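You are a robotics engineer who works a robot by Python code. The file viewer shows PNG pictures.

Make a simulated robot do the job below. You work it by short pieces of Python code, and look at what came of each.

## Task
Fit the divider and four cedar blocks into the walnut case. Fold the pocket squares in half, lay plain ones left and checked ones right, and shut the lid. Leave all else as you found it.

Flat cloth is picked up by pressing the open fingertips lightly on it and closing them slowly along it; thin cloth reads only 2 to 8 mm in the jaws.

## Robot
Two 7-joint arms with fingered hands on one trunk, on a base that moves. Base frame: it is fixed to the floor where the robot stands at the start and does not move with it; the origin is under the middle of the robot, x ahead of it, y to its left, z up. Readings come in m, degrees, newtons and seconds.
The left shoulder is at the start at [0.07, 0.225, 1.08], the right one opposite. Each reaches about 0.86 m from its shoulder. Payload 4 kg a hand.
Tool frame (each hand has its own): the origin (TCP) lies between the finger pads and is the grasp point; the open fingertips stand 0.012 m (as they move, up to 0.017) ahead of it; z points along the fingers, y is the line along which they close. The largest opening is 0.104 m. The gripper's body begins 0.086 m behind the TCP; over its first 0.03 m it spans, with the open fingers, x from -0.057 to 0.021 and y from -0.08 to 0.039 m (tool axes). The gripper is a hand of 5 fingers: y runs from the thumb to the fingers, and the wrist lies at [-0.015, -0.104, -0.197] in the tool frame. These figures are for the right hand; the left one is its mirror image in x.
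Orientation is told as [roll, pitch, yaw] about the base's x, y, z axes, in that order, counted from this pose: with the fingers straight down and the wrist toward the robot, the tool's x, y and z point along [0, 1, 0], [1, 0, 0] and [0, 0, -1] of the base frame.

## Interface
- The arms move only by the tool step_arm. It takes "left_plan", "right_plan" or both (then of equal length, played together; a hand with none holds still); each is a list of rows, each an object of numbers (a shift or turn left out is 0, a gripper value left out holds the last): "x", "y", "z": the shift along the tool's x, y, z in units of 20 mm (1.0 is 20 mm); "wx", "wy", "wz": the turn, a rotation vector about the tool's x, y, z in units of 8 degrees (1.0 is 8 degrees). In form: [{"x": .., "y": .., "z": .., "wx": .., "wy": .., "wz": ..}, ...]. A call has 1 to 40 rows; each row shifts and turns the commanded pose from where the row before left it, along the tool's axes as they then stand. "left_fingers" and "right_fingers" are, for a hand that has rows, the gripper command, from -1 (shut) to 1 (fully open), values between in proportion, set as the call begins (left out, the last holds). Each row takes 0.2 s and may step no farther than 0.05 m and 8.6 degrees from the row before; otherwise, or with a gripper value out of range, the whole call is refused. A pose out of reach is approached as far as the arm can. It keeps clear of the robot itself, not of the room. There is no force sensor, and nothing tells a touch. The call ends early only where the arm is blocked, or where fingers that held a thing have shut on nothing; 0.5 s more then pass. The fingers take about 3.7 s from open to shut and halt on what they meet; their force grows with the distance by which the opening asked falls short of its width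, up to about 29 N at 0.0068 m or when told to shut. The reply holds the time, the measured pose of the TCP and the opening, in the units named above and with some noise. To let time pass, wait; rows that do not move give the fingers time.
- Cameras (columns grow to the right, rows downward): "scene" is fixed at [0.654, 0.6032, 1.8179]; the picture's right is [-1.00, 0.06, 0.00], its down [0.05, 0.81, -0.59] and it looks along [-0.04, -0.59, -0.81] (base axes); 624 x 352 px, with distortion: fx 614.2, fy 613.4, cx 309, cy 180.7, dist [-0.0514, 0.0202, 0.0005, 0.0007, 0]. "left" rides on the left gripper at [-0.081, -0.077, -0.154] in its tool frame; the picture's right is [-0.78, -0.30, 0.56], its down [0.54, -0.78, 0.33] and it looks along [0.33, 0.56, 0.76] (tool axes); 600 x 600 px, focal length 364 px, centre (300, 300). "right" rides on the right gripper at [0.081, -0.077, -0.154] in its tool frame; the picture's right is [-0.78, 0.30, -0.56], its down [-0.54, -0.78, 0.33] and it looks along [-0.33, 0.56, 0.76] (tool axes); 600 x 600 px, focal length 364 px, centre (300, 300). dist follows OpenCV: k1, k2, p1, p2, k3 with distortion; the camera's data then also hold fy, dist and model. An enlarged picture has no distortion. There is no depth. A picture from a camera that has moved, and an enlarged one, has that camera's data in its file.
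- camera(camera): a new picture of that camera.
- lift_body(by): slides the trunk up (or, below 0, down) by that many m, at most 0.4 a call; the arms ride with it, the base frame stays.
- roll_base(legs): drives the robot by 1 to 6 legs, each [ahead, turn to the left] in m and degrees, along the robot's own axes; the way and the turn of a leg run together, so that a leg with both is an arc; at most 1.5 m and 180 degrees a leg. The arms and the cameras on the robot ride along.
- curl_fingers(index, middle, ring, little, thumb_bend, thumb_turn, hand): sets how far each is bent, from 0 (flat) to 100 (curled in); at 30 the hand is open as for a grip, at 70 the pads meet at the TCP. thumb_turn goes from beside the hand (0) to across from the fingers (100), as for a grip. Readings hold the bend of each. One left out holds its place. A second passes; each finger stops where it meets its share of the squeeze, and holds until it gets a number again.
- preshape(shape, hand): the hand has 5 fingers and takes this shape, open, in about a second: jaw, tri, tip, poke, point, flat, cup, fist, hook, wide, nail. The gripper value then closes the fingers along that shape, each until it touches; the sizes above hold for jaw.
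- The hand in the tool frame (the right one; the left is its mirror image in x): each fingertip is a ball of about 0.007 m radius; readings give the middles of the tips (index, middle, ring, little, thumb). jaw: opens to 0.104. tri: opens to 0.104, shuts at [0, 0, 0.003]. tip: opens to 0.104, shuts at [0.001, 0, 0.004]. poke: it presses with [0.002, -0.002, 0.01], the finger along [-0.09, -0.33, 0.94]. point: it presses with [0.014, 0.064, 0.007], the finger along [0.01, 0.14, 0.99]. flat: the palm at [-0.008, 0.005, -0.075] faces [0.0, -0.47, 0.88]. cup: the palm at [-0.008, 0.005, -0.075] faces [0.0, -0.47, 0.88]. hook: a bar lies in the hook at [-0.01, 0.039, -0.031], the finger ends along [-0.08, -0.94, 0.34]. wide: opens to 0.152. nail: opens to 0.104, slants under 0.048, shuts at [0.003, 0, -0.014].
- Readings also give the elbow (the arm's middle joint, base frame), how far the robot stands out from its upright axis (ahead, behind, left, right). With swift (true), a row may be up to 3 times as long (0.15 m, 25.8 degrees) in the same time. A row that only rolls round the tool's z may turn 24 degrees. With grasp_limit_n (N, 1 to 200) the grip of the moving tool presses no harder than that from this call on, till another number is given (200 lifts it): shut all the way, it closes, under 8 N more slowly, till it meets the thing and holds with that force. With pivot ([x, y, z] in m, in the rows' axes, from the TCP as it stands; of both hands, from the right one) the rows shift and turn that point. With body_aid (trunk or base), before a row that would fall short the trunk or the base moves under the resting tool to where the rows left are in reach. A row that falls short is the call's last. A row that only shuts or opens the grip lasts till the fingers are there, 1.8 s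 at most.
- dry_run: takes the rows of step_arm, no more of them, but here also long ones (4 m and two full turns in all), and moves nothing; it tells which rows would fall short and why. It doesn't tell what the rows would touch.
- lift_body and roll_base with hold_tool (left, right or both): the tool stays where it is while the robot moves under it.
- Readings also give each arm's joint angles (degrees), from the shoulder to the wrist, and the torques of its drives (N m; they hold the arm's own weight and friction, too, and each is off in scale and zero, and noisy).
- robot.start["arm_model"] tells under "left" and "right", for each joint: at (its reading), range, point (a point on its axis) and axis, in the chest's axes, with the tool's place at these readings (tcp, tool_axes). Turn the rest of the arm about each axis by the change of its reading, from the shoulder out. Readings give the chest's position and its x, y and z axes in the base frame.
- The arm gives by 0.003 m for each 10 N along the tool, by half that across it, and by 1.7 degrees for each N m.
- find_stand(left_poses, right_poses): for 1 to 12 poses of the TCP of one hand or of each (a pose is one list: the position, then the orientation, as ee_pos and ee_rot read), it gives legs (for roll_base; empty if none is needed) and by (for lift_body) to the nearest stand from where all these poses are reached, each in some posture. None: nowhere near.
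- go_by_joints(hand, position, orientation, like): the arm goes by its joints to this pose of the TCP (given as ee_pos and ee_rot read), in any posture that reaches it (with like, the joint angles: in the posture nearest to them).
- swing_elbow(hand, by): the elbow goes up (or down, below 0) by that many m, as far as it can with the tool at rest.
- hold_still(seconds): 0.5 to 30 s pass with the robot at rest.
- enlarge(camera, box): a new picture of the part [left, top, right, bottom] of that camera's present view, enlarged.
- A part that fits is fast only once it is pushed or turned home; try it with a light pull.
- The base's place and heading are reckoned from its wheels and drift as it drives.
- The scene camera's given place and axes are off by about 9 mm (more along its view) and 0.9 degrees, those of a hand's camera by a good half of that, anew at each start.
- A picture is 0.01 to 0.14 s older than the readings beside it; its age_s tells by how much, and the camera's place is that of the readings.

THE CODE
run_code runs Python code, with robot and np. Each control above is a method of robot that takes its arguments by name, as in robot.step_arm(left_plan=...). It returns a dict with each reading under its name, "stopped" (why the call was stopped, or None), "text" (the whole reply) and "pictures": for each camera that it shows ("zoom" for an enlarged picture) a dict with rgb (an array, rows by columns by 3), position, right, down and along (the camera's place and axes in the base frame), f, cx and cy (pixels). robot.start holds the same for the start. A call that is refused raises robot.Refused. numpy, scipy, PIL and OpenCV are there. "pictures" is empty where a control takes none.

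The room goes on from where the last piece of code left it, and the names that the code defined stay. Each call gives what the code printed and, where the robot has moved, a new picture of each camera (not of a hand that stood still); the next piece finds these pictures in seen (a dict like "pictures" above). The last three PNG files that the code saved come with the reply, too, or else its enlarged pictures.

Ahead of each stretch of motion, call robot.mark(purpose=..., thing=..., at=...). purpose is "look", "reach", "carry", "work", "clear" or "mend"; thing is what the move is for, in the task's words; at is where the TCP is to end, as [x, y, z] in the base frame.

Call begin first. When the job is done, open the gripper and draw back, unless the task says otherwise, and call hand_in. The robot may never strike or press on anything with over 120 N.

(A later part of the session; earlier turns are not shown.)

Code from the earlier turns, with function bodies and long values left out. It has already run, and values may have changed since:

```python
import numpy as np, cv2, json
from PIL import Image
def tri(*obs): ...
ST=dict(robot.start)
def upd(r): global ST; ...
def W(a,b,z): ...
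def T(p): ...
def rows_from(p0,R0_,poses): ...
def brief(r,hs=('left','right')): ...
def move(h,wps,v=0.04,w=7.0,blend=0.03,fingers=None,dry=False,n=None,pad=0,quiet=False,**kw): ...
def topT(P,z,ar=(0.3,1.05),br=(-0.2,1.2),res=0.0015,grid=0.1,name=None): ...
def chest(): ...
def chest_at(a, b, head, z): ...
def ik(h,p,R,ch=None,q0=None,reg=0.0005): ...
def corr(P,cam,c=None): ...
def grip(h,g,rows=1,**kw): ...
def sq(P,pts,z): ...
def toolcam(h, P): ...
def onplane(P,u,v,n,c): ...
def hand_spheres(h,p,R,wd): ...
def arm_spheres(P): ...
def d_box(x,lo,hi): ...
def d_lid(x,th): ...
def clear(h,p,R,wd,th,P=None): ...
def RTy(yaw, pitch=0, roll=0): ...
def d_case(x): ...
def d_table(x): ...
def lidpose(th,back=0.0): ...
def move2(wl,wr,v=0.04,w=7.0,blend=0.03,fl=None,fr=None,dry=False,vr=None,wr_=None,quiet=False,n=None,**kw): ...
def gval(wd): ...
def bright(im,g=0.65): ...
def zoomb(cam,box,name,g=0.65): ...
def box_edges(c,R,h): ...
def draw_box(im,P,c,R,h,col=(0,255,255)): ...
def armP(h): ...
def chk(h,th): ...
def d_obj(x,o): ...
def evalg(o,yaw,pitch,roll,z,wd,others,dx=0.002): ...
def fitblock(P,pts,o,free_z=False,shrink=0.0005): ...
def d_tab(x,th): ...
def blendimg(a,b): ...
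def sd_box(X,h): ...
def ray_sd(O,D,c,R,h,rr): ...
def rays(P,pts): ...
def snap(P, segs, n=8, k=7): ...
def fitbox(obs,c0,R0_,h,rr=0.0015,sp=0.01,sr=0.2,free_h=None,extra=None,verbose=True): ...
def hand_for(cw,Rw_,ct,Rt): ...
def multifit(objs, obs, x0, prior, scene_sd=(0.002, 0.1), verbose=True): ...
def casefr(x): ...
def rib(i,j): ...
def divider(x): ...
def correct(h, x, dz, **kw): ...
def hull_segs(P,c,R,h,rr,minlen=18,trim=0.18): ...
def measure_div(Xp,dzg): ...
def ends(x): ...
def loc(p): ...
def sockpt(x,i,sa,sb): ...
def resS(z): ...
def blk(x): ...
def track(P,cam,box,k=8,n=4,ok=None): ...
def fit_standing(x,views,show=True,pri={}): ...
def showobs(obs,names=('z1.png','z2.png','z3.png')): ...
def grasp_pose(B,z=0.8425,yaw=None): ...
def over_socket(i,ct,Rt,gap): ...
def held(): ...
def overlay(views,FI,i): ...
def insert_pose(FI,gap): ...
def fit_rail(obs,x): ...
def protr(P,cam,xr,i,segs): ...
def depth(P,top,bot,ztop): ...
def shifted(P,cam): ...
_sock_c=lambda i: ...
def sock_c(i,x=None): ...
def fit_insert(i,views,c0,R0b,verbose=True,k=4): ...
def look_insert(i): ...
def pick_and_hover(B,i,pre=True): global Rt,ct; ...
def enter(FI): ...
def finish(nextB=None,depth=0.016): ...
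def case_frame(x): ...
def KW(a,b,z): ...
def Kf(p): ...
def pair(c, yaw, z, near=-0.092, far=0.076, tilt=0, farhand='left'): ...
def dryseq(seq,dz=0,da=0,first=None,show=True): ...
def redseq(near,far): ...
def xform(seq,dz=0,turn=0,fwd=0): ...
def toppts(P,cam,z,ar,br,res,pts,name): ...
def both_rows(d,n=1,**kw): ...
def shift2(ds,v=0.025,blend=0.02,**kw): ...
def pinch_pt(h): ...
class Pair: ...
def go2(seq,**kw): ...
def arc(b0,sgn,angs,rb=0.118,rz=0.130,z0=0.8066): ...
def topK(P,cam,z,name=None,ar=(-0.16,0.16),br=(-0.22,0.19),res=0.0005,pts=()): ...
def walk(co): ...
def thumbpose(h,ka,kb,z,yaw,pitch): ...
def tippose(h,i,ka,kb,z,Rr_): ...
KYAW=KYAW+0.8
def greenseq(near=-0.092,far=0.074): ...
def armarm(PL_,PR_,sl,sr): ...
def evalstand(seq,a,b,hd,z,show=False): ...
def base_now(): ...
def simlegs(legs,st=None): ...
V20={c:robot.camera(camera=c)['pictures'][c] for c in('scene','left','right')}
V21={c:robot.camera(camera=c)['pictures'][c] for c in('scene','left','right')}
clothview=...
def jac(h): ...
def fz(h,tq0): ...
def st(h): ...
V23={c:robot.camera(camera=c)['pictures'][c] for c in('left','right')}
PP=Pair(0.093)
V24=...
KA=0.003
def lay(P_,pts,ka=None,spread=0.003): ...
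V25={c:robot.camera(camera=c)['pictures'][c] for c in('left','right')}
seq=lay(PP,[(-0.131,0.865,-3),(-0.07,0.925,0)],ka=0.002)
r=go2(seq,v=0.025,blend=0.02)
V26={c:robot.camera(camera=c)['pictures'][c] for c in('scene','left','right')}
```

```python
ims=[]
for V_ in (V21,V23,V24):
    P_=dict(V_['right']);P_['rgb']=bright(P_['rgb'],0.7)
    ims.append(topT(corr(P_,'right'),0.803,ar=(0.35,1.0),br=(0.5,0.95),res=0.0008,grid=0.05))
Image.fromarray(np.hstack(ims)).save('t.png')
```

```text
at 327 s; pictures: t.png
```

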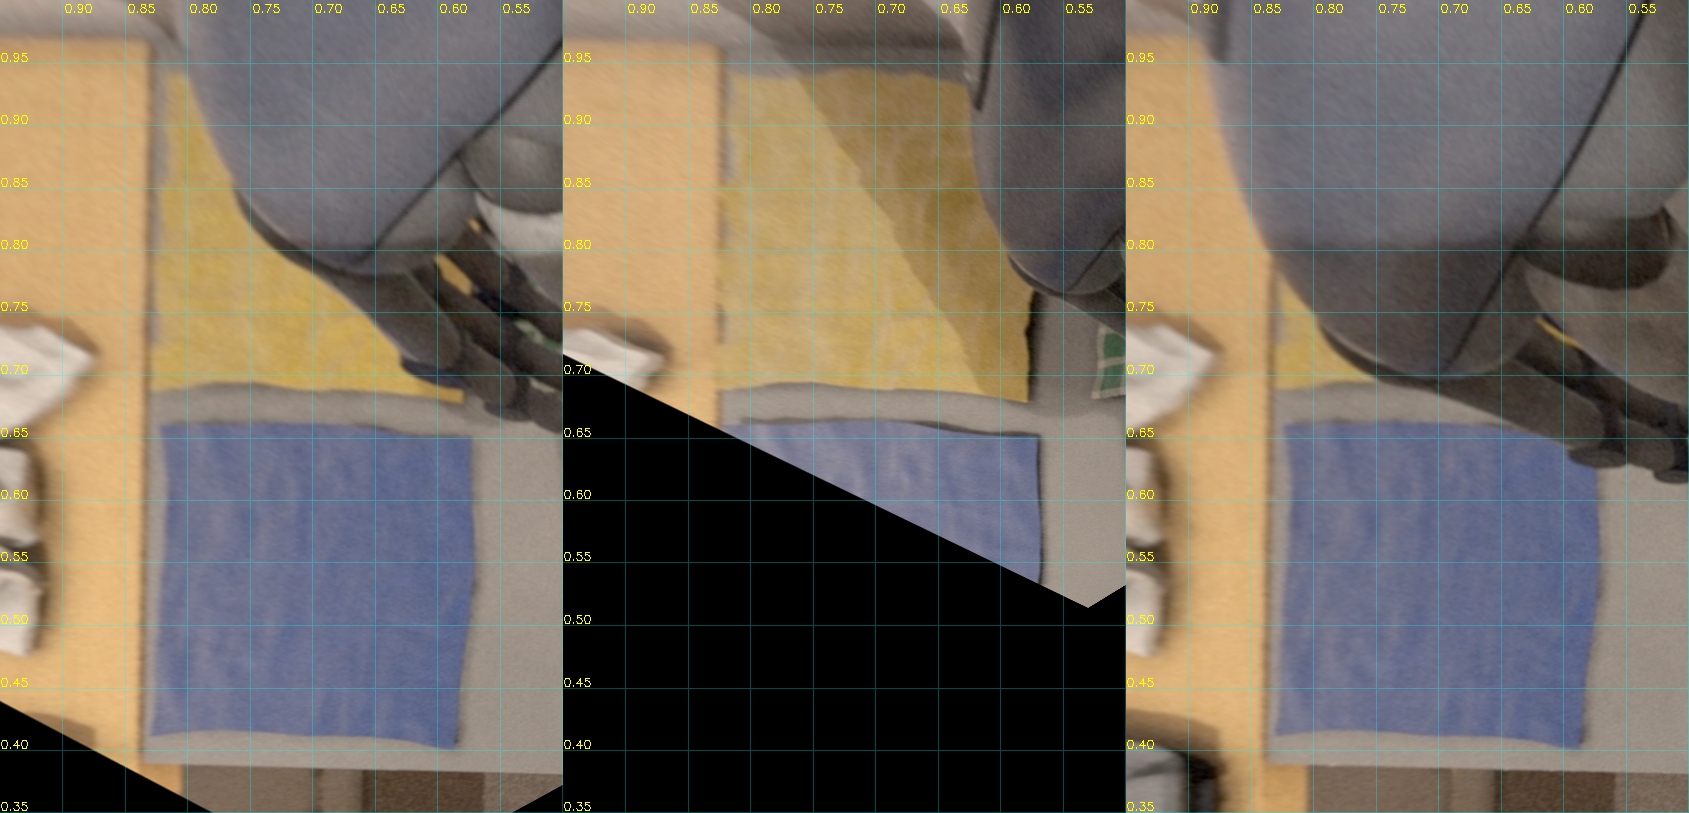

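```python
BLUE=W(0.535,0.702,0);BY=-2.5;YEL=W(0.812,0.698,0);YY=-2.6
def pickseq(c,y,near=-0.092,far=0.072): return [pair(c,y,0.90,near,far),pair(c,y,0.811,near,far),pair(c,y,0.95,near,far)]
def placeseq(near=-0.092,far=0.072): return [pair(W(0.645,0.45,0),0,0.95,near,far),pair(KW(0.003,0.22,0),KYAW,0.92,near,far),pair(KW(0.003,0.12,0),KYAW,0.865,near,far),pair(KW(0.003,0.045,0),KYAW,0.828,near,far,tilt=-15),pair(KW(0.003,0.08,0),KYAW,0.92,near,far)]
for st_ in [(0.24,0.52,-15,1.12),(0.24,0.50,-10,1.12),(0.24,0.48,-10,1.12),(0.24,0.52,-10,1.12),(0.25,0.55,-15,1.12),(0.24,0.55,-20,1.12),(0.24,0.50,-15,1.12)]:
    print(st_,evalstand(pickseq(YEL,YY),*st_),evalstand(placeseq(),*st_))
for st_ in [(0.14,0.55,-15,1.12),(0.12,0.55,-15,1.12),(0.10,0.555,-15,1.12),(0.14,0.52,-10,1.12),(0.10,0.525,-10,1.12),(0.08,0.56,-15,1.12)]:
    print(st_,evalstand(pickseq(BLUE,BY),*st_),evalstand(placeseq(),*st_))
evalstand(pickseq(YEL,YY)+placeseq(),0.24,0.52,-15,1.12,True)
evalstand(pickseq(BLUE,BY)+placeseq(),0.12,0.55,-15,1.12,True)
```

```text
(0.24, 0.52, -15, 1.12) (0.0, np.float64(3.1), np.float64(0.197), np.float64(0.072)) (0.0, np.float64(15.1), np.float64(0.046), np.float64(0.072))
(0.24, 0.5, -10, 1.12) (0.0, np.float64(6.7), np.float64(0.177), np.float64(0.072)) (0.0, np.float64(11.3), np.float64(0.046), np.float64(0.072))
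(0.24, 0.48, -10, 1.12) (0.0, np.float64(2.7), np.float64(0.182), np.float64(0.072)) (0.0, np.float64(12.3), np.float64(0.046), np.float64(0.072))
(0.24, 0.52, -10, 1.12) (0.0, np.float64(10.5), np.float64(0.174), np.float64(0.072)) (0.0, np.float64(6.7), np.float64(0.046), np.float64(0.072))
(0.25, 0.55, -15, 1.12) (0.0, np.float64(9.8), np.float64(0.184), np.float64(0.072)) (0.0, np.float64(8.8), np.float64(0.046), np.float64(0.072))
(0.24, 0.55, -20, 1.12) (0.002, np.float64(2.0), np.float64(0.214), np.float64(0.072)) (0.0, np.float64(16.9), np.float64(0.046), np.float64(0.072))
(0.24, 0.5, -15, 1.12) (0.01, np.float64(2.0), np.float64(0.196), np.float64(0.072)) (0.0, np.float64(17.1), np.float64(0.046), np.float64(0.072))
(0.14, 0.55, -15, 1.12) (0.0, np.float64(14.9), np.float64(0.287), np.float64(0.072)) (0.026, np.float64(2.0), np.float64(0.068), np.float64(0.072))
(0.12, 0.55, -15, 1.12) (0.0, np.float64(15.1), np.float64(0.306), np.float64(0.072)) (0.036, np.float64(2.0), np.float64(0.081), np.float64(0.072))
(0.1, 0.555, -15, 1.12) (0.0, np.float64(15.9), np.float64(0.326), np.float64(0.072)) (0.059, np.float64(2.0), np.float64(0.099), np.float64(0.072))
(0.14, 0.52, -10, 1.12) (0.0, np.float64(14.6), np.float64(0.266), np.float64(0.072)) (0.028, np.float64(2.0), np.float64(0.07), np.float64(0.072))
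(0.1, 0.525, -10, 1.12) (0.0, np.float64(16.1), np.float64(0.305), np.float64(0.072)) (0.052, np.float64(2.0), np.float64(0.1), np.float64(0.072))
(0.08, 0.56, -15, 1.12) (0.0, np.float64(16.5), np.float64(0.346), np.float64(0.072)) (0.099, np.float64(4.2), np.float64(0.114), np.float64(0.072))
[([81, 57, -79, 71, 118, -76, -68], 0.0), ([82, -19, -84, 60, 95, -60, -28], 0.0)] 0.072
[([72, 55, -81, 67, 119, -68, -76], 0.0), ([73, -20, -89, 56, 92, -54, -33], 0.0)] 0.072
[([86, 57, -78, 71, 118, -81, -65], 0.0), ([87, -20, -80, 60, 97, -64, -26], 0.0)] 0.072
[([90, 43, -85, 109, 98, -58, -10], 0.0), ([83, 33, -78, 126, 99, -64, -14], 0.0)] 0.072
[([89, 18, -89, 92, 90, -54, -1], 0.0), ([76, 59, -74, 126, 111, -69, -43], 0.0)] 0.072
[([84, 0, -91, 69, 88, -50, -6], 0.0), ([68, 70, -75, 116, 115, -71, -67], 0.0)] 0.072
[([73, -7, -88, 57, 88, -34, -18], 0.0), ([69, 72, -79, 113, 101, -75, -68], 0.0)] 0.072
[([88, -8, -87, 59, 93, -55, -10], 0.0), ([74, 74, -72, 112, 121, -80, -69], 0.0)] 0.072
[([82, 77, -85, 113, 114, -61, -49], 0.0), ([82, -7, -88, 102, 78, -58, 8], 0.0)] 0.072
[([73, 75, -91, 110, 111, -50, -56], 0.0), ([74, -7, -97, 99, 70, -51, 6], 0.0)] 0.072
[([87, 77, -82, 113, 117, -68, -45], 0.0), ([86, -8, -83, 102, 83, -62, 8], 0.0)] 0.072
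[([90, 30, -85, 77, 107, -63, -32], 0.0), ([81, 28, -74, 100, 105, -72, -35], 0.0)] 0.072
[([88, 6, -87, 54, 105, -59, -31], 0.0), ([76, 45, -71, 98, 112, -79, -56], 0.0)] 0.072
[([84, -21, -90, 13, 114, -57, -49], 0.011), ([70, 52, -71, 87, 113, -82, -74], 0.0)] 0.072
[([77, -21, -90, 16, 126, -38, -60], 0.036), ([72, 53, -76, 84, 101, -83, -78], 0.0)] 0.072
[([89, -21, -90, 18, 113, -55, -42], 0.032), ([76, 54, -69, 83, 117, -90, -76], 0.0)] 0.072
at 327 s; pictures: none, as the robot has not moved
```

```python
Image.fromarray(np.hstack([cv2.resize(bright(V_['right']['rgb'],0.8)[0:260,280:560],None,fx=2,fy=2,interpolation=cv2.INTER_CUBIC) for V_ in (V20,V24,V26)])).save('h.png')
for seq_,st_ in ((pickseq(YEL,YY),(0.245,0.53,-13,1.12)),(pickseq(BLUE,BY),(0.135,0.555,-13,1.12))):
    ch=chest_at(*st_)
    for s in seq_:
        q,e,P_=ik('left',*s[0],ch,[80,60,-85,90,115,-65,-55]);print(np.round(T(P_[3]),3),np.round(T(P_[5]),3))
```

```text
[0.625 0.935 1.097] [0.904 0.798 1.097]
[0.626 0.926 1.062] [0.904 0.798 1.008]
[0.626 0.934 1.115] [0.904 0.798 1.147]
[0.427 1.04  1.106] [0.627 0.803 1.097]
[0.433 1.034 1.083] [0.627 0.803 1.008]
[0.428 1.04  1.117] [0.626 0.803 1.147]
at 327 s; pictures: h.png
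```

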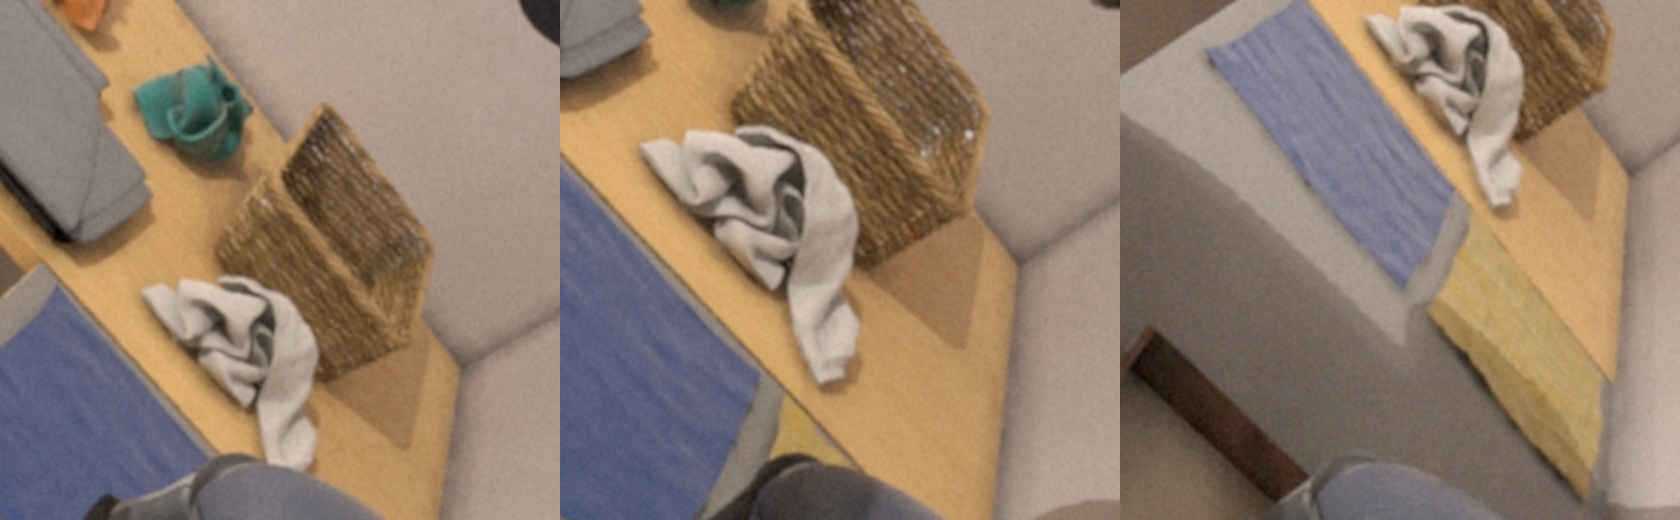

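```python
A20=corr(V20['right'],'right');A24=corr(V24['right'],'right');A26=corr(V26['right'],'right')
def px(x,y,k): return 280+(x-560*k)/2,y/2
for nm,o in (('rim near far-a',[(A20,*px(405,345,0)),(A24,*px(960,212,1)),(A26,*px(1603,87,2))]),('rim back far-a',[(A20,*px(432,245,0)),(A24,*px(988,108,1)),(A26,*px(1613,27,2))]),('rim near near-a',[(A20,*px(268,172,0)),(A24,*px(795,8,1))]),('bottom near',[(A20,*px(215,248,0)),(A24,*px(732,103,1))])):
    p,e=tri(*o);print(nm,np.round(T(p),3),np.round(e,3))
```

```text
rim near far-a [0.739 1.102 0.905] [0.002 0.002 0.002]
rim back far-a [0.752 1.429 0.903] [0.004 0.003 0.002]
rim near near-a [0.503 1.245 0.859] [0.002 0.002]
bottom near [0.514 1.132 0.8  ] [0.001 0.001]
at 327 s; pictures: none, as the robot has not moved
```

```python
def pathclear(legs,poses):
    c0,R_c=chest();st0=base_now();S_=[]
    for h,(p,R) in zip(('left','right'),poses):
        q,e,P_=ik(h,p,R);S_+=arm_spheres(P_)+hand_spheres(h,p,R,0.06)
    loc_=[(R_c.T@(c-c0),r) for c,r in S_];out=[];st_=st0
    for d,t in legs:
        m=9;mw=9
        for f in np.linspace(0,1,12):
            a,b,hd=simlegs([[d*f,t*f]],st_);c1,R1=chest_at(a,b,hd,c0[2])
            m=min(m,min(d_lid(c1+R1@c,100)-r for c,r in loc_));mw=min(mw,min(0.958-T(c1+R1@c)[0]-r for c,r in loc_))
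        st_=tuple(simlegs([[d,t]],st_));out.append((st_,round(m,3),round(mw,3)))
    for o_ in out: print(np.array(o_[0]),o_[1:])
legs=[[-0.06,-18],[-0.03,-45],[-0.195,0],[-0.02,64]]
tr=pair(W(0.62,0.33,0),-3,0.985,-0.092,0.072)
pathclear(legs,tr)
r=go2([tr],dry=True,v=0.045)
```

```text
[  0.185   0.32  -32.   ] (np.float64(0.081), np.float64(0.205))
[  0.168   0.344 -77.   ] (np.float64(0.049), np.float64(0.164))
[  0.124   0.534 -77.   ] (np.float64(0.064), np.float64(0.184))
[  0.111   0.547 -13.   ] (np.float64(0.155), np.float64(0.213))
9 every row is in reach
left fingertips at the last pose, as now bent (base frame): [[0.734, 0.167, 0.981], [0.751, 0.163, 0.981], [0.767, 0.158, 0.985], [0.781, 0.153, 0.997], [0.748, 0.197, 0.982]]
right fingertips at the last pose, as now bent (base frame): [[0.583, 0.238, 0.981], [0.6, 0.234, 0.981], [0.615, 0.23, 0.985], [0.63, 0.229, 0.997], [0.581, 0.205, 0.982]]
at 327 s; pictures: scene
```

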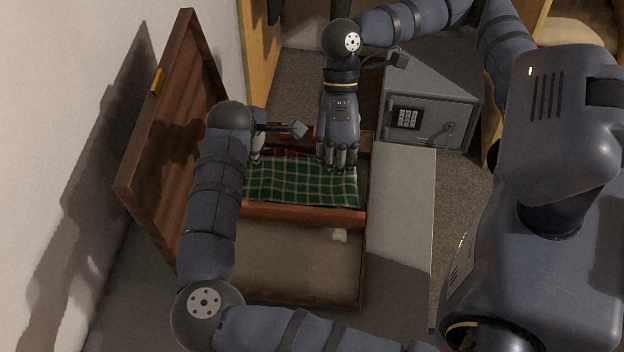

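```python
legs=[[-0.06,-18],[-0.02,-47],[-0.222,0],[0,66]]
pathclear(legs,tr)
robot.mark(purpose='reach',thing='blue plain pocket square',at=pair(BLUE,BY,0.811,-0.092,0.072)[1][0].tolist())
r=go2([tr],v=0.045,fl=gval(0.058),fr=gval(0.068),quiet=True)
r=upd(robot.roll_base(legs=legs));print(r['stopped'],base_now())
brief(r)
V27={c:robot.camera(camera=c)['pictures'][c] for c in('scene','left','right')}
ims=[]
for c in('left','right'):
    P_=dict(V27[c]);P_['rgb']=bright(P_['rgb'],0.7);ims.append(topT(corr(P_,c),0.803,ar=(0.33,1.0),br=(0.15,0.92),res=0.0009,grid=0.05))
Image.fromarray(np.hstack(ims)).save('t.png')
```

```text
[  0.185   0.32  -32.   ] (np.float64(0.081), np.float64(0.205))
[  0.174   0.336 -79.   ] (np.float64(0.044), np.float64(0.16))
[  0.132   0.554 -79.   ] (np.float64(0.063), np.float64(0.183))
[  0.132   0.554 -13.   ] (np.float64(0.154), np.float64(0.204))
None (np.float64(0.1429735273994163), np.float64(0.5572301054887185), np.float64(-14.500000000000002))
left pos [0.6979 0.4513 0.9847] T [0.5929 0.5824 0.9847] rot [0.0, -0.1, -105.0] w 0.0568 q [91.7, 59.5, -80.3, 119.0, 108.7, -64.3, -20.7] elb [0.699, 0.852, 1.129]
right pos [0.5394 0.4931 0.9852] T [0.4292 0.5915 0.9852] rot [-0.3, 0.0, 74.8] w 0.0665 q [92.6, 14.2, -79.7, 124.5, 91.1, -61.3, 11.6] elb [0.48, 0.085, 1.139]
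stopped None clock 337.0 chest [0.2512, 0.5154, 1.1204] base [0.2521, 0.5171, -26.1]
at 337 s; pictures: scene, right, left, t.png
```

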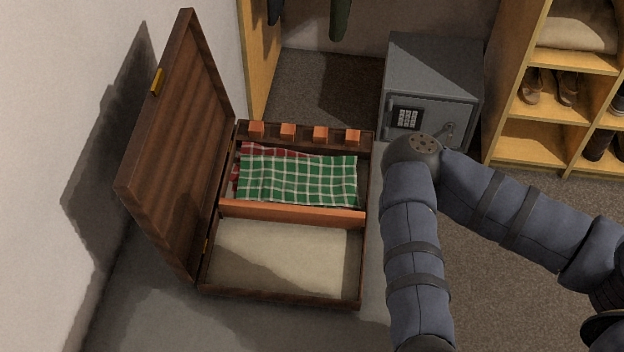

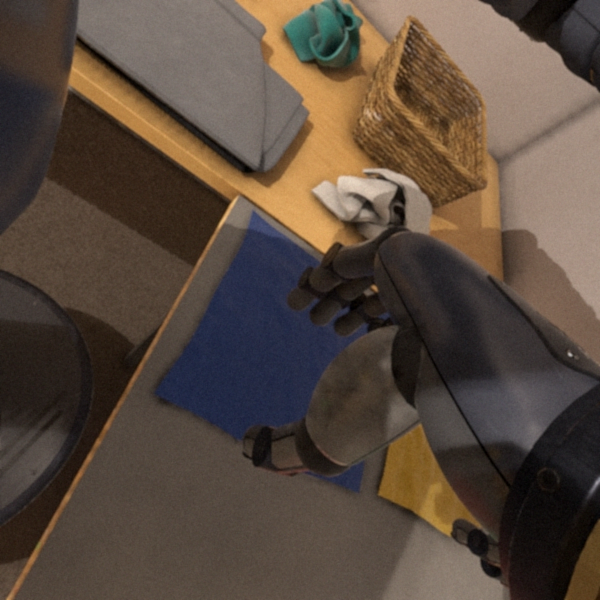

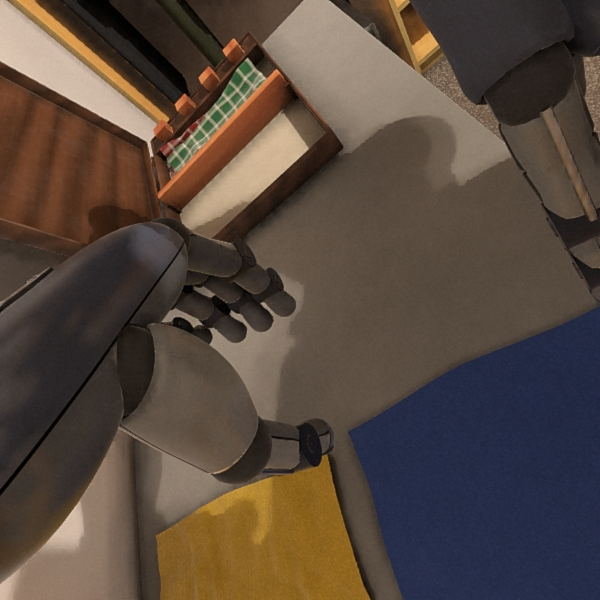

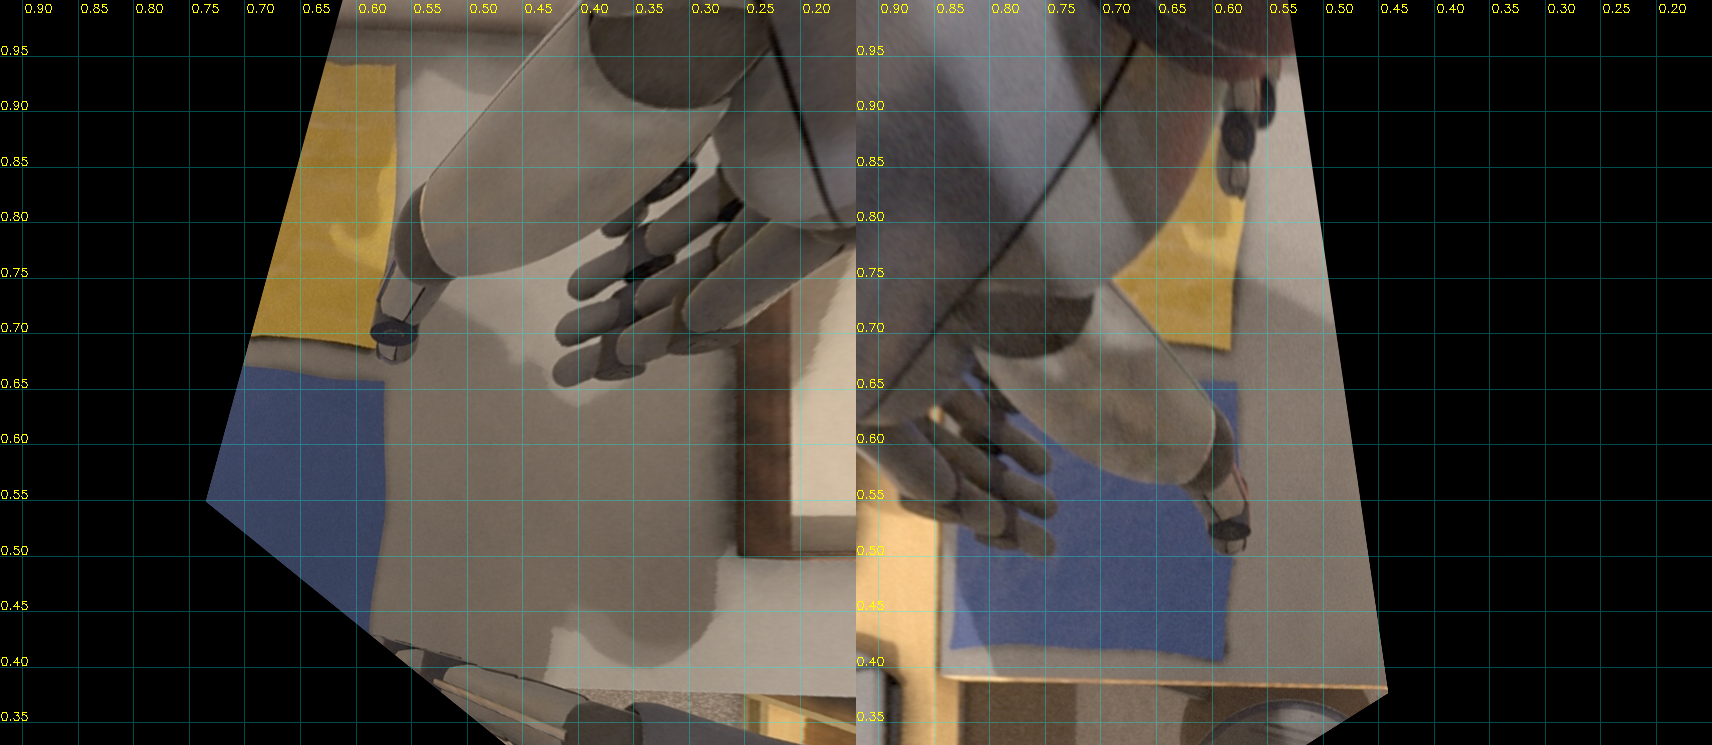

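```python
BY=-3.0
hl=(W(0.618,0.7005,0.845),RTy(BY-90,pitch=0.3));hr=(W(0.449,0.7095,0.845),RTy(BY+90,pitch=0.0))
ml=(W(0.612,0.68,0.91),hl[1]);mr=(W(0.445,0.69,0.91),hr[1])
r=move2([ml,hl],[mr,hr],dry=True,blend=0.05)
if 'every row' in r['text']:
    r=move2([ml,hl],[mr,hr],v=0.035,blend=0.05)
    TQ={h:np.array(ST[h+'_joint torques']) for h in('left','right')}
    V28={c:robot.camera(camera=c)['pictures'][c] for c in('left','right')}
    clothview(V28,(0.37,0.71),(0.53,0.88),'t.png',res=0.0004)
```

```text
6 every row is in reach
left fingertips at the last pose, as now bent (base frame): [[0.732, 0.53, 0.84], [0.748, 0.525, 0.84], [0.765, 0.52, 0.844], [0.779, 0.515, 0.856], [0.756, 0.598, 0.842]]
right fingertips at the last pose, as now bent (base frame): [[0.587, 0.645, 0.84], [0.604, 0.641, 0.84], [0.62, 0.637, 0.844], [0.634, 0.635, 0.857], [0.572, 0.564, 0.841]]
left pos [0.7464 0.5621 0.8447] T [0.6181 0.7007 0.8447] rot [-0.2, 0.2, -104.6] w 0.0568 q [73.1, 75.7, -85.0, 113.9, 109.5, -54.9, -50.6] elb [0.639, 0.927, 1.092]
right pos [0.5829 0.6047 0.8444] T [0.4494 0.7096 0.8444] rot [-0.2, 0.1, 75.2] w 0.0665 q [75.3, -6.1, -93.3, 104.6, 68.4, -55.7, 11.5] elb [0.522, 0.193, 1.036]
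stopped None clock 338.9 chest [0.2517, 0.5158, 1.1199] base [0.2521, 0.5171, -26.1]
at 339 s; pictures: scene, right, left, t.png
```

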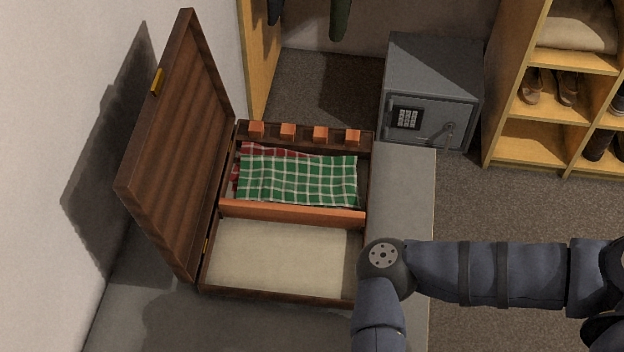

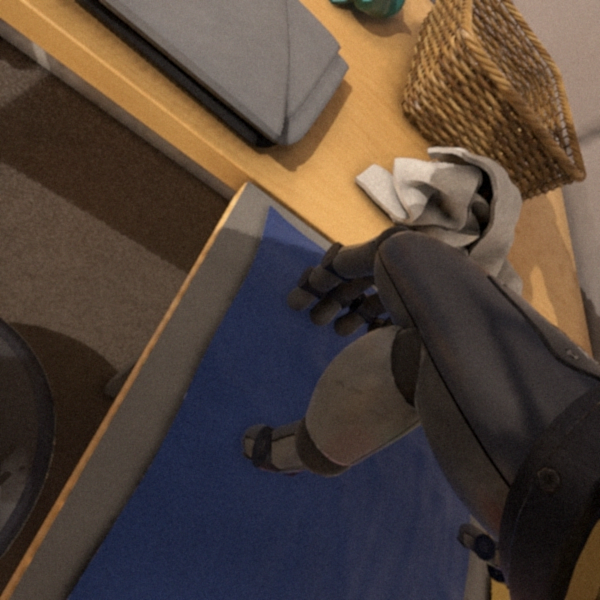

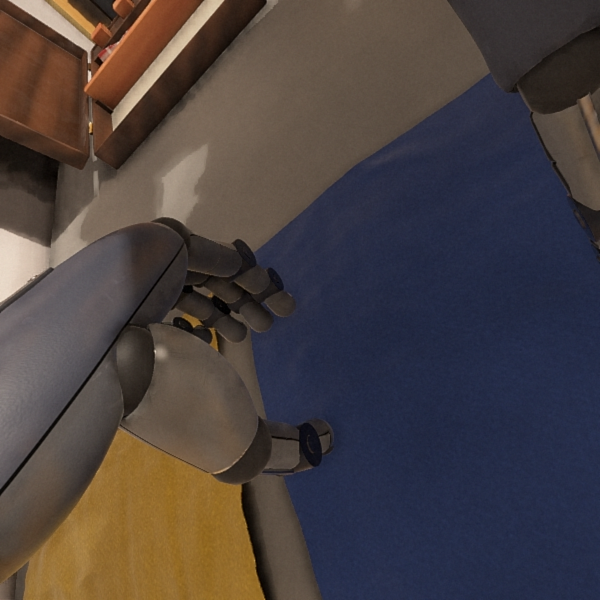

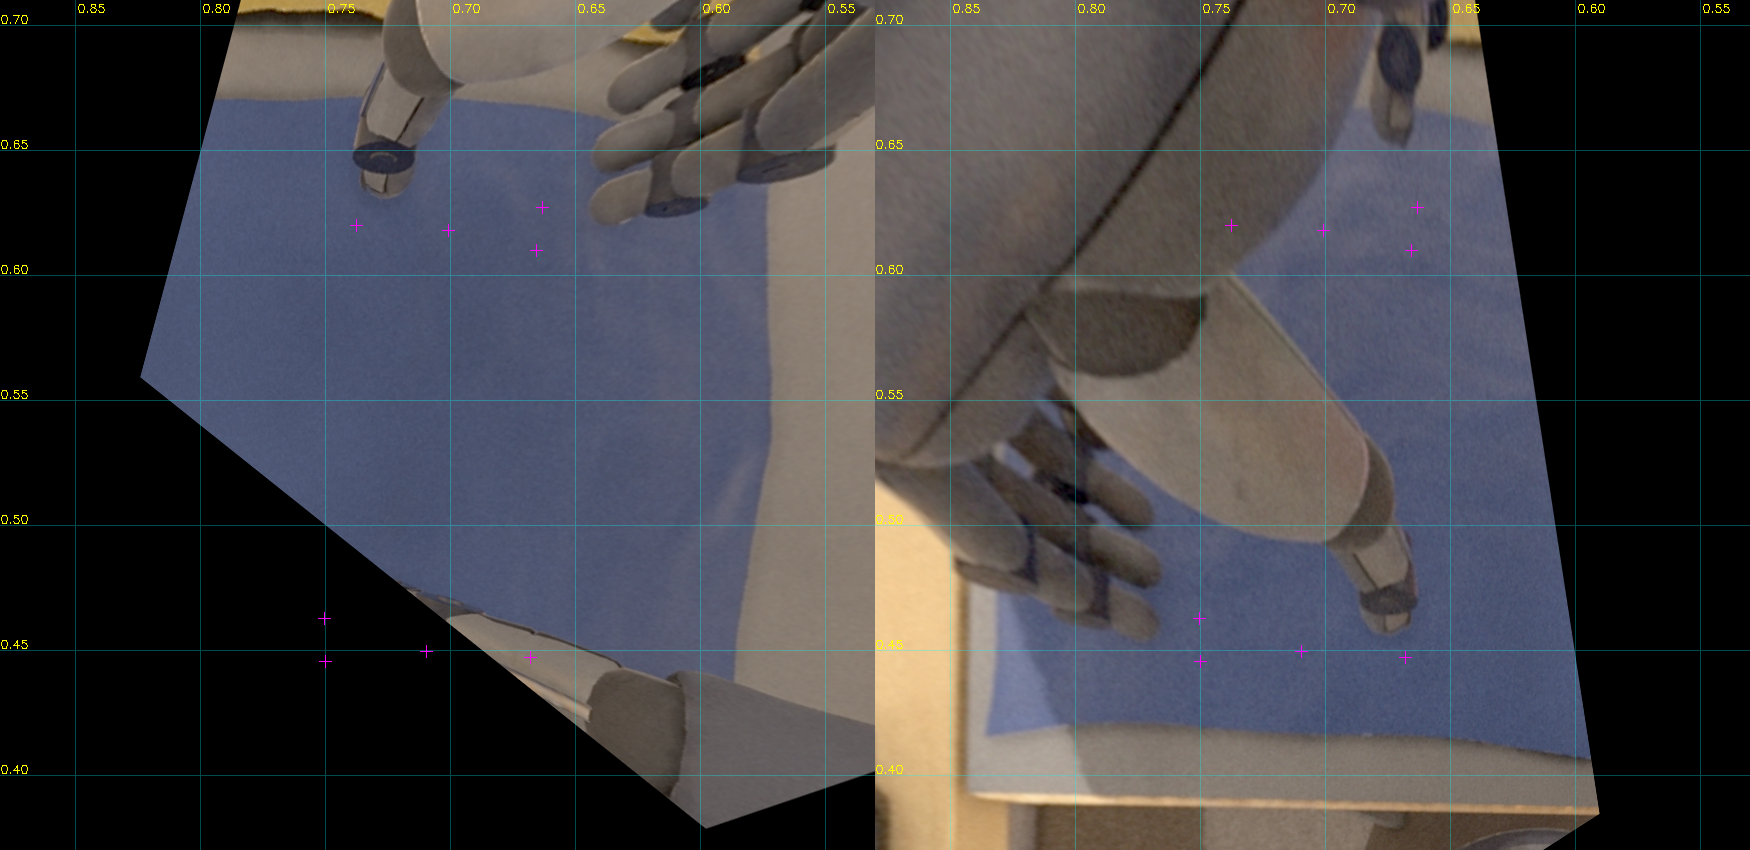

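```python
def gather(h,p,yaw,w1=0.036,p0=-0.2,p1=0.7,lim=12):
    s=90 if h=='right' else -90
    rows=rows_from(p,RTy(yaw+s,pitch=p0),[(p,RTy(yaw+s,pitch=x)) for x in np.linspace(p0,p1,6)[1:]])+[dict(x=0.)]*2
    return upd(robot.step_arm(**{h+'_plan':rows,h+'_fingers':gval(w1)},grasp_limit_n=lim))
pR=W(0.449,0.709,0.8096)
r=move2([(W(0.618,0.699,0.828),hl[1])],[(pR,RTy(BY+90,pitch=-0.2))],n=5,quiet=True)
st('right')
robot.mark(purpose='work',thing='blue plain pocket square: pinch its centre line',at=pR.tolist())
r=gather('right',pR,BY);st('right')
V28={c:robot.camera(camera=c)['pictures'][c] for c in('left','right')}
clothview(V28,(0.37,0.71),(0.53,0.88),'t.png',res=0.0004,gamma=0.5)
zoomb('right',[150,230,400,480],'z1.png',0.45)
```

```text
right stop None w 0.0665 [44.0, 45.0, 44.0, 44.0, 45.0, 100.0] t 340.2 [0.4486 0.7093 0.8117] [0.2, -0.3, 75.6] Fz 2.1 [[0.4446, 0.7496, 0.8079], [0.4614, 0.7489, 0.8075], [0.4476, 0.6662, 0.8081]]
right stop stopped in row 7 (right hand): the held thing left the tool; the commanded pose is now the measured one w 0.0366 [55.0, 56.0, 56.0, 57.0, 55.0, 100.0] t 342.2 [0.4489 0.7079 0.8125] [0.5, 0.6, 75.6] Fz -0.0 [[0.4441, 0.7343, 0.8089], [0.4608, 0.732, 0.8081], [0.4469, 0.6814, 0.8094]]
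at 342 s; pictures: scene, right, left, t.png, z1.png
```

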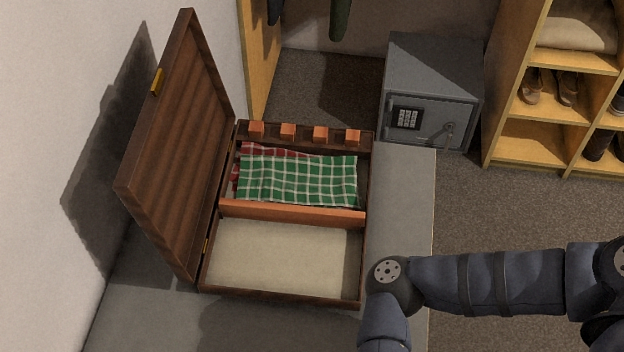

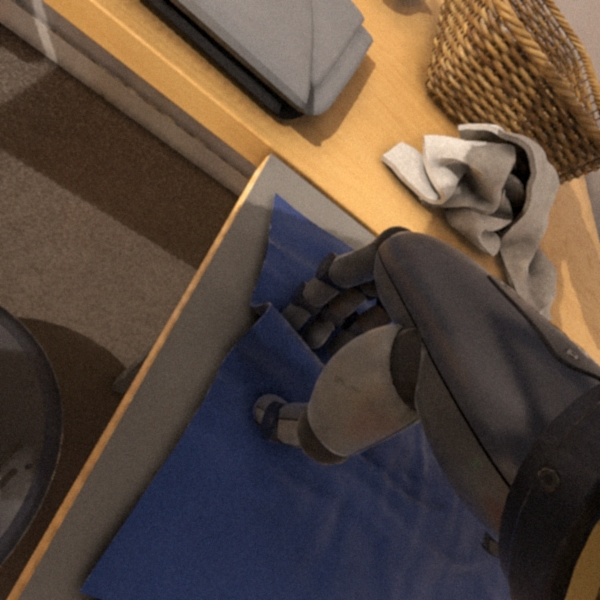

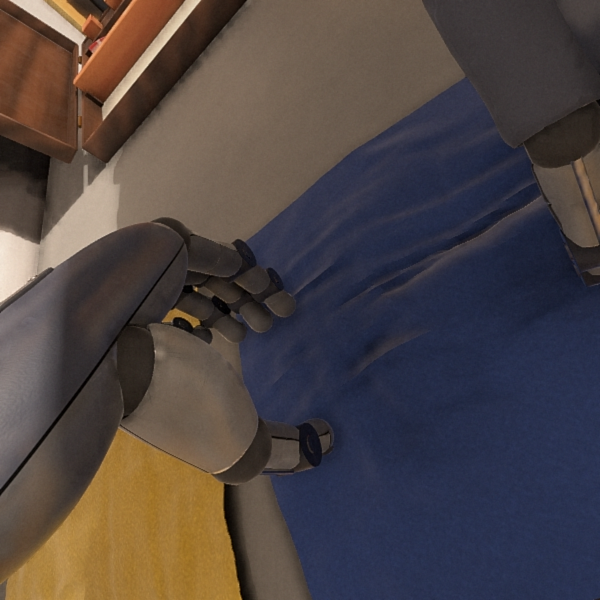

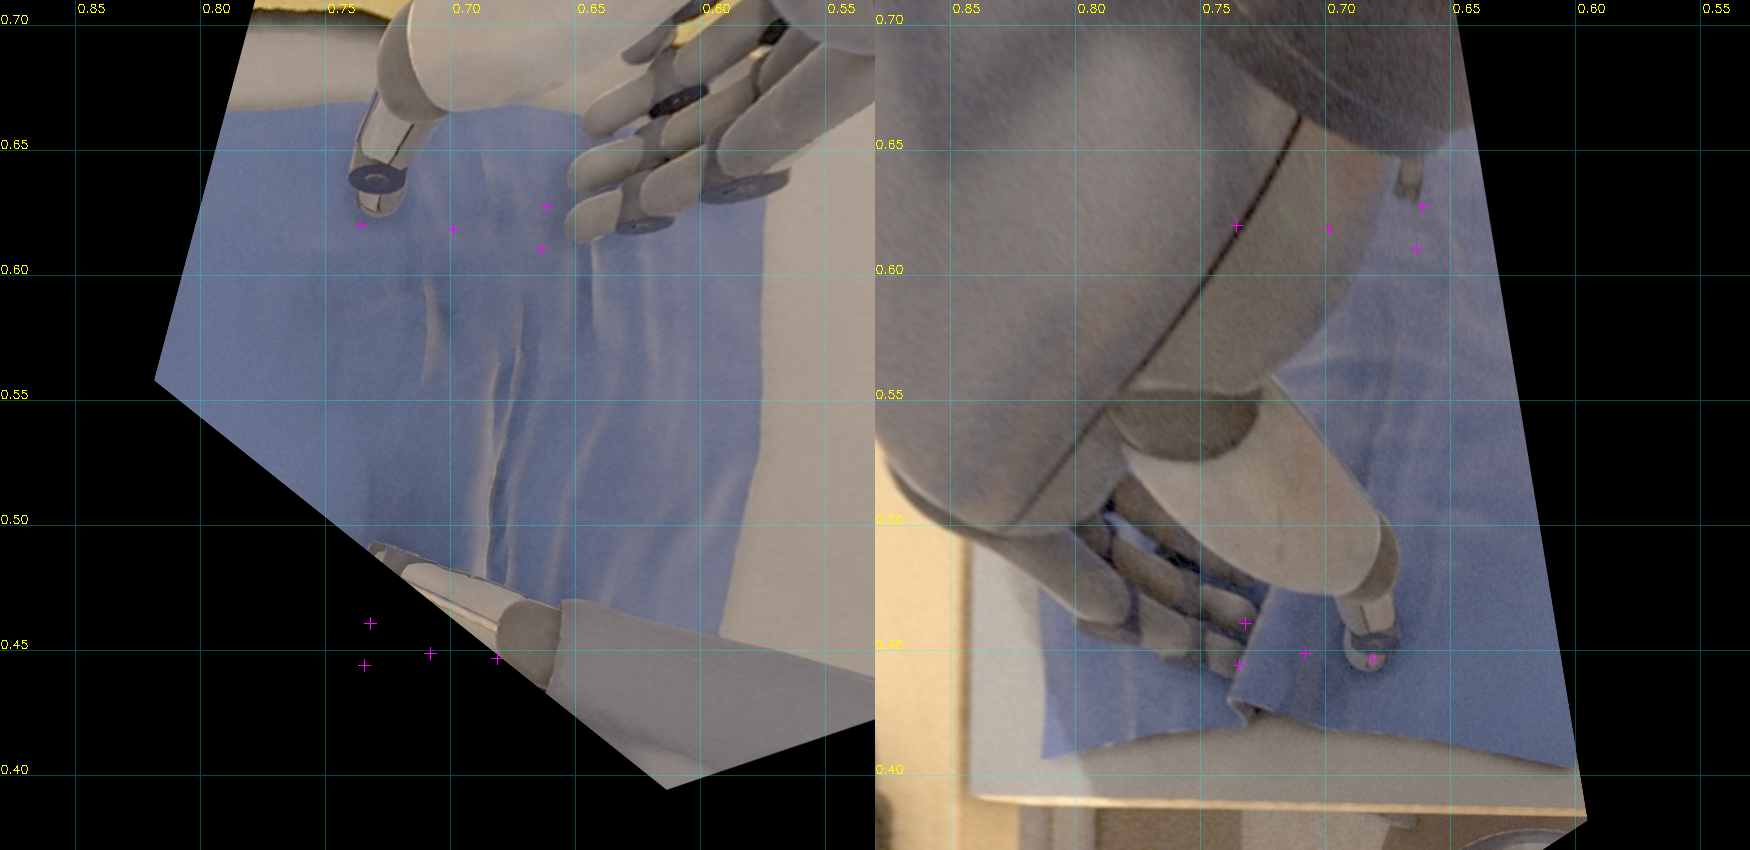

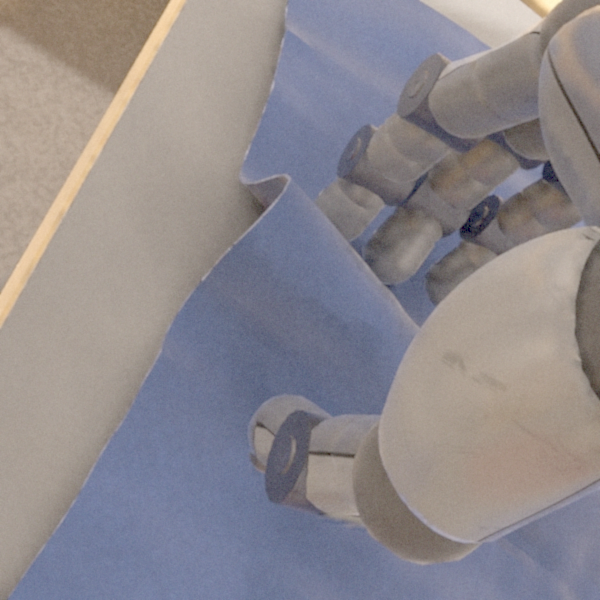

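```python
r=move('right',[(W(0.449,0.708,0.8108),RTy(BY+90,pitch=-0.7))],n=1,pad=1,quiet=True)
r=grip('right',-1,rows=2,grasp_limit_n=12);st('right')
V28={c:robot.camera(camera=c)['pictures'][c] for c in('left','right')}
clothview(V28,(0.37,0.71),(0.53,0.88),'t.png',res=0.0004,gamma=0.5)
zoomb('right',[150,230,400,480],'z1.png',0.45)
```

```text
right stop None w 0.0002 [71.0, 72.0, 72.0, 72.0, 64.0, 100.0] t 345.9 [0.4494 0.7083 0.8114] [0.1, -0.7, 75.6] Fz 2.0 [[0.4445, 0.7091, 0.8072], [0.4601, 0.7067, 0.808], [0.4495, 0.6955, 0.8096]]
at 346 s; pictures: scene, right, t.png, z1.png
```

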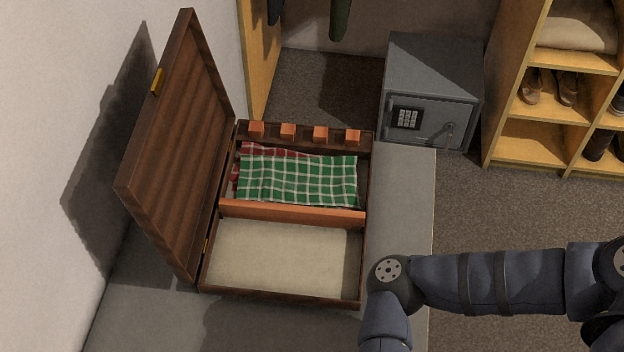

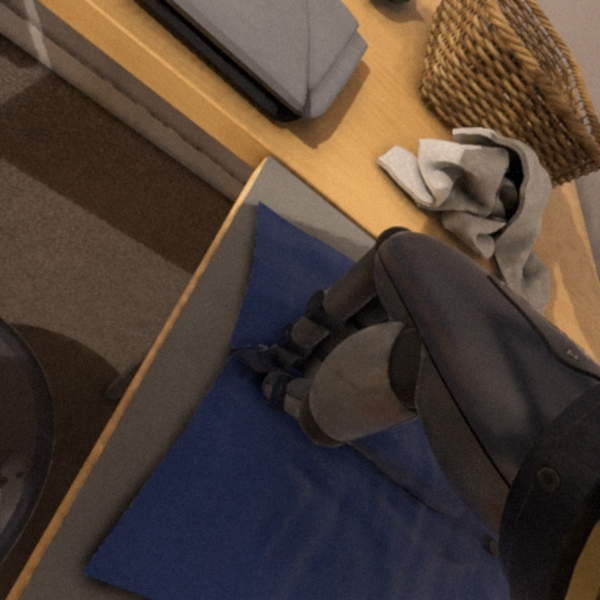

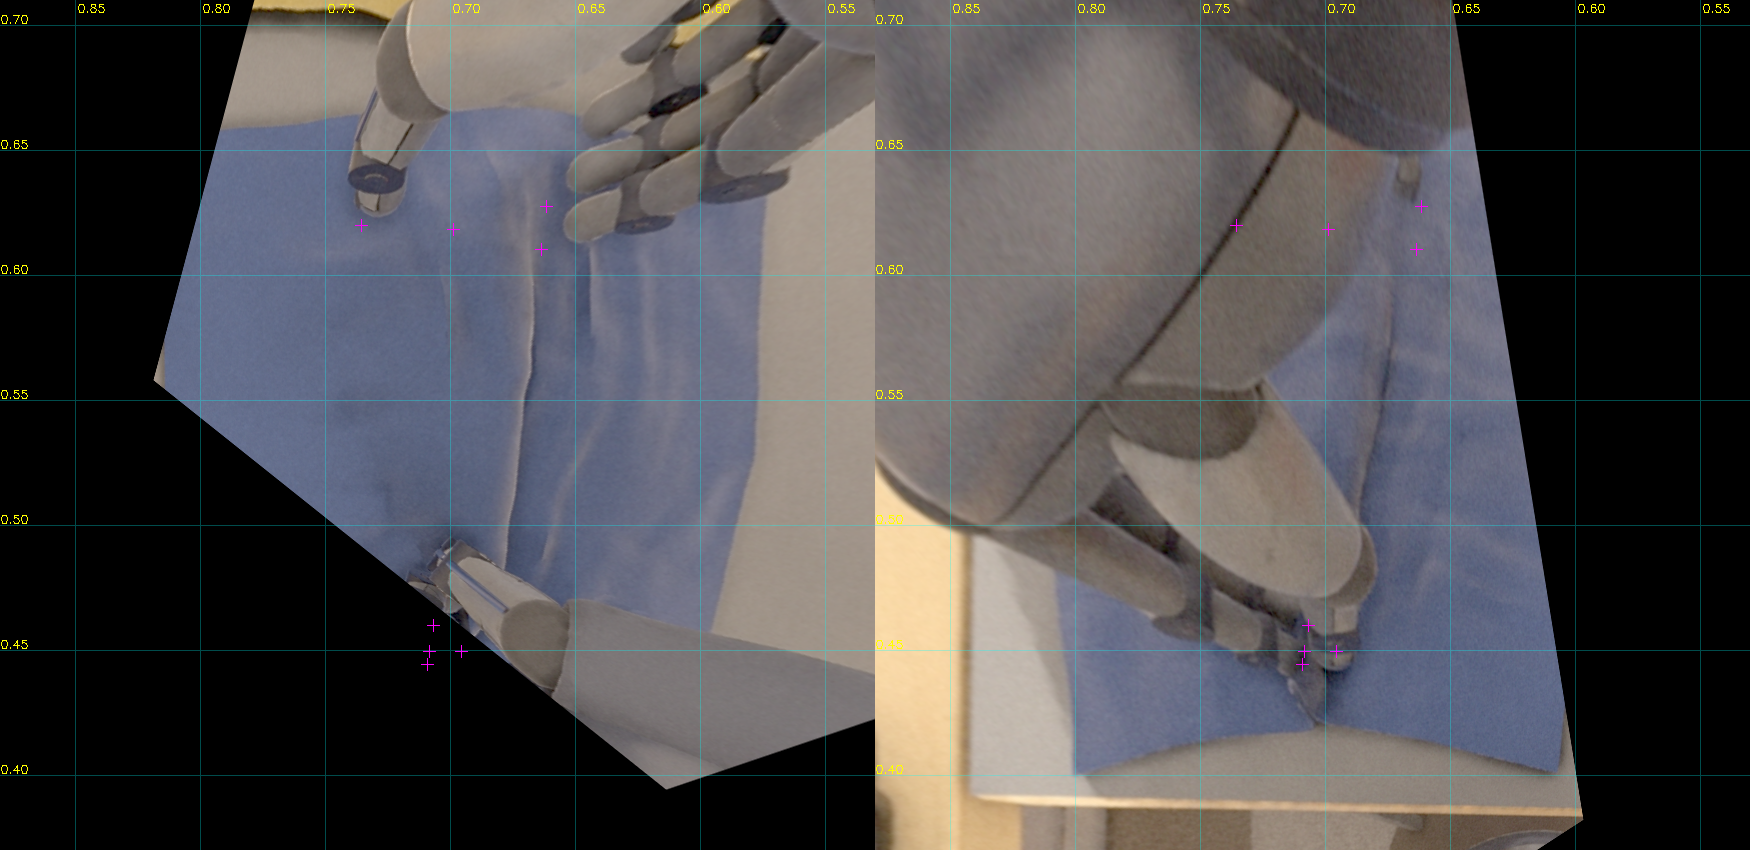

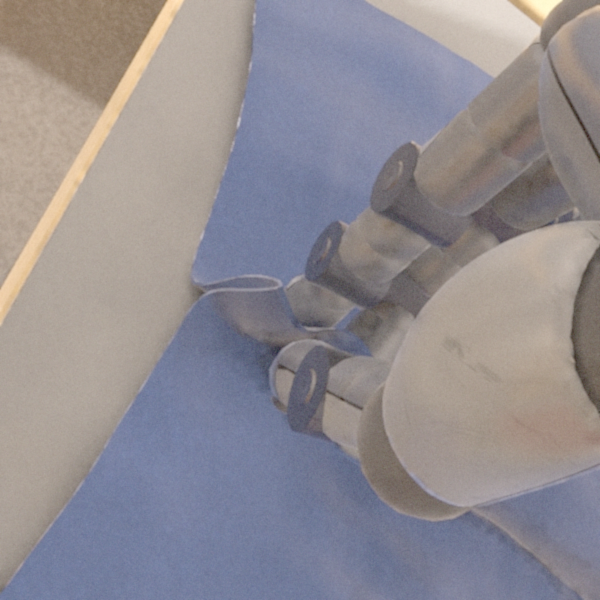

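```python
pL=W(0.618,0.6955,0.8102)
robot.mark(purpose='work',thing='blue plain pocket square: pinch its centre line',at=pL.tolist())
r=move('left',[(pL,RTy(BY-90,pitch=-0.5))],n=3,pad=1,quiet=True);st('left')
r=gather('left',pL,BY,w1=0.028,p0=-0.5,p1=-0.2);st('left')
V28={c:robot.camera(camera=c)['pictures'][c] for c in('left','right')}
clothview(V28,(0.37,0.71),(0.53,0.88),'t.png',res=0.0004,gamma=0.5)
zoomb('left',[200,230,450,480],'z1.png',0.45)
```

```text
left stop None w 0.057 [48.0, 49.0, 48.0, 48.0, 48.0, 100.0] t 347.3 [0.618  0.6956 0.8116] [0.0, -0.3, -104.6] Fz 1.7 [[0.6099, 0.6603, 0.8076], [0.627, 0.661, 0.8076], [0.6197, 0.7324, 0.8089]]
left stop None w 0.0178 [68.0, 66.0, 69.0, 69.0, 62.0, 100.0] t 349.2 [0.6177 0.6951 0.8111] [-0.1, -0.3, -104.6] Fz 0.2 [[0.6109, 0.683, 0.8077], [0.6278, 0.6804, 0.808], [0.6186, 0.7117, 0.8086]]
at 349 s; pictures: scene, left, t.png, z1.png
```

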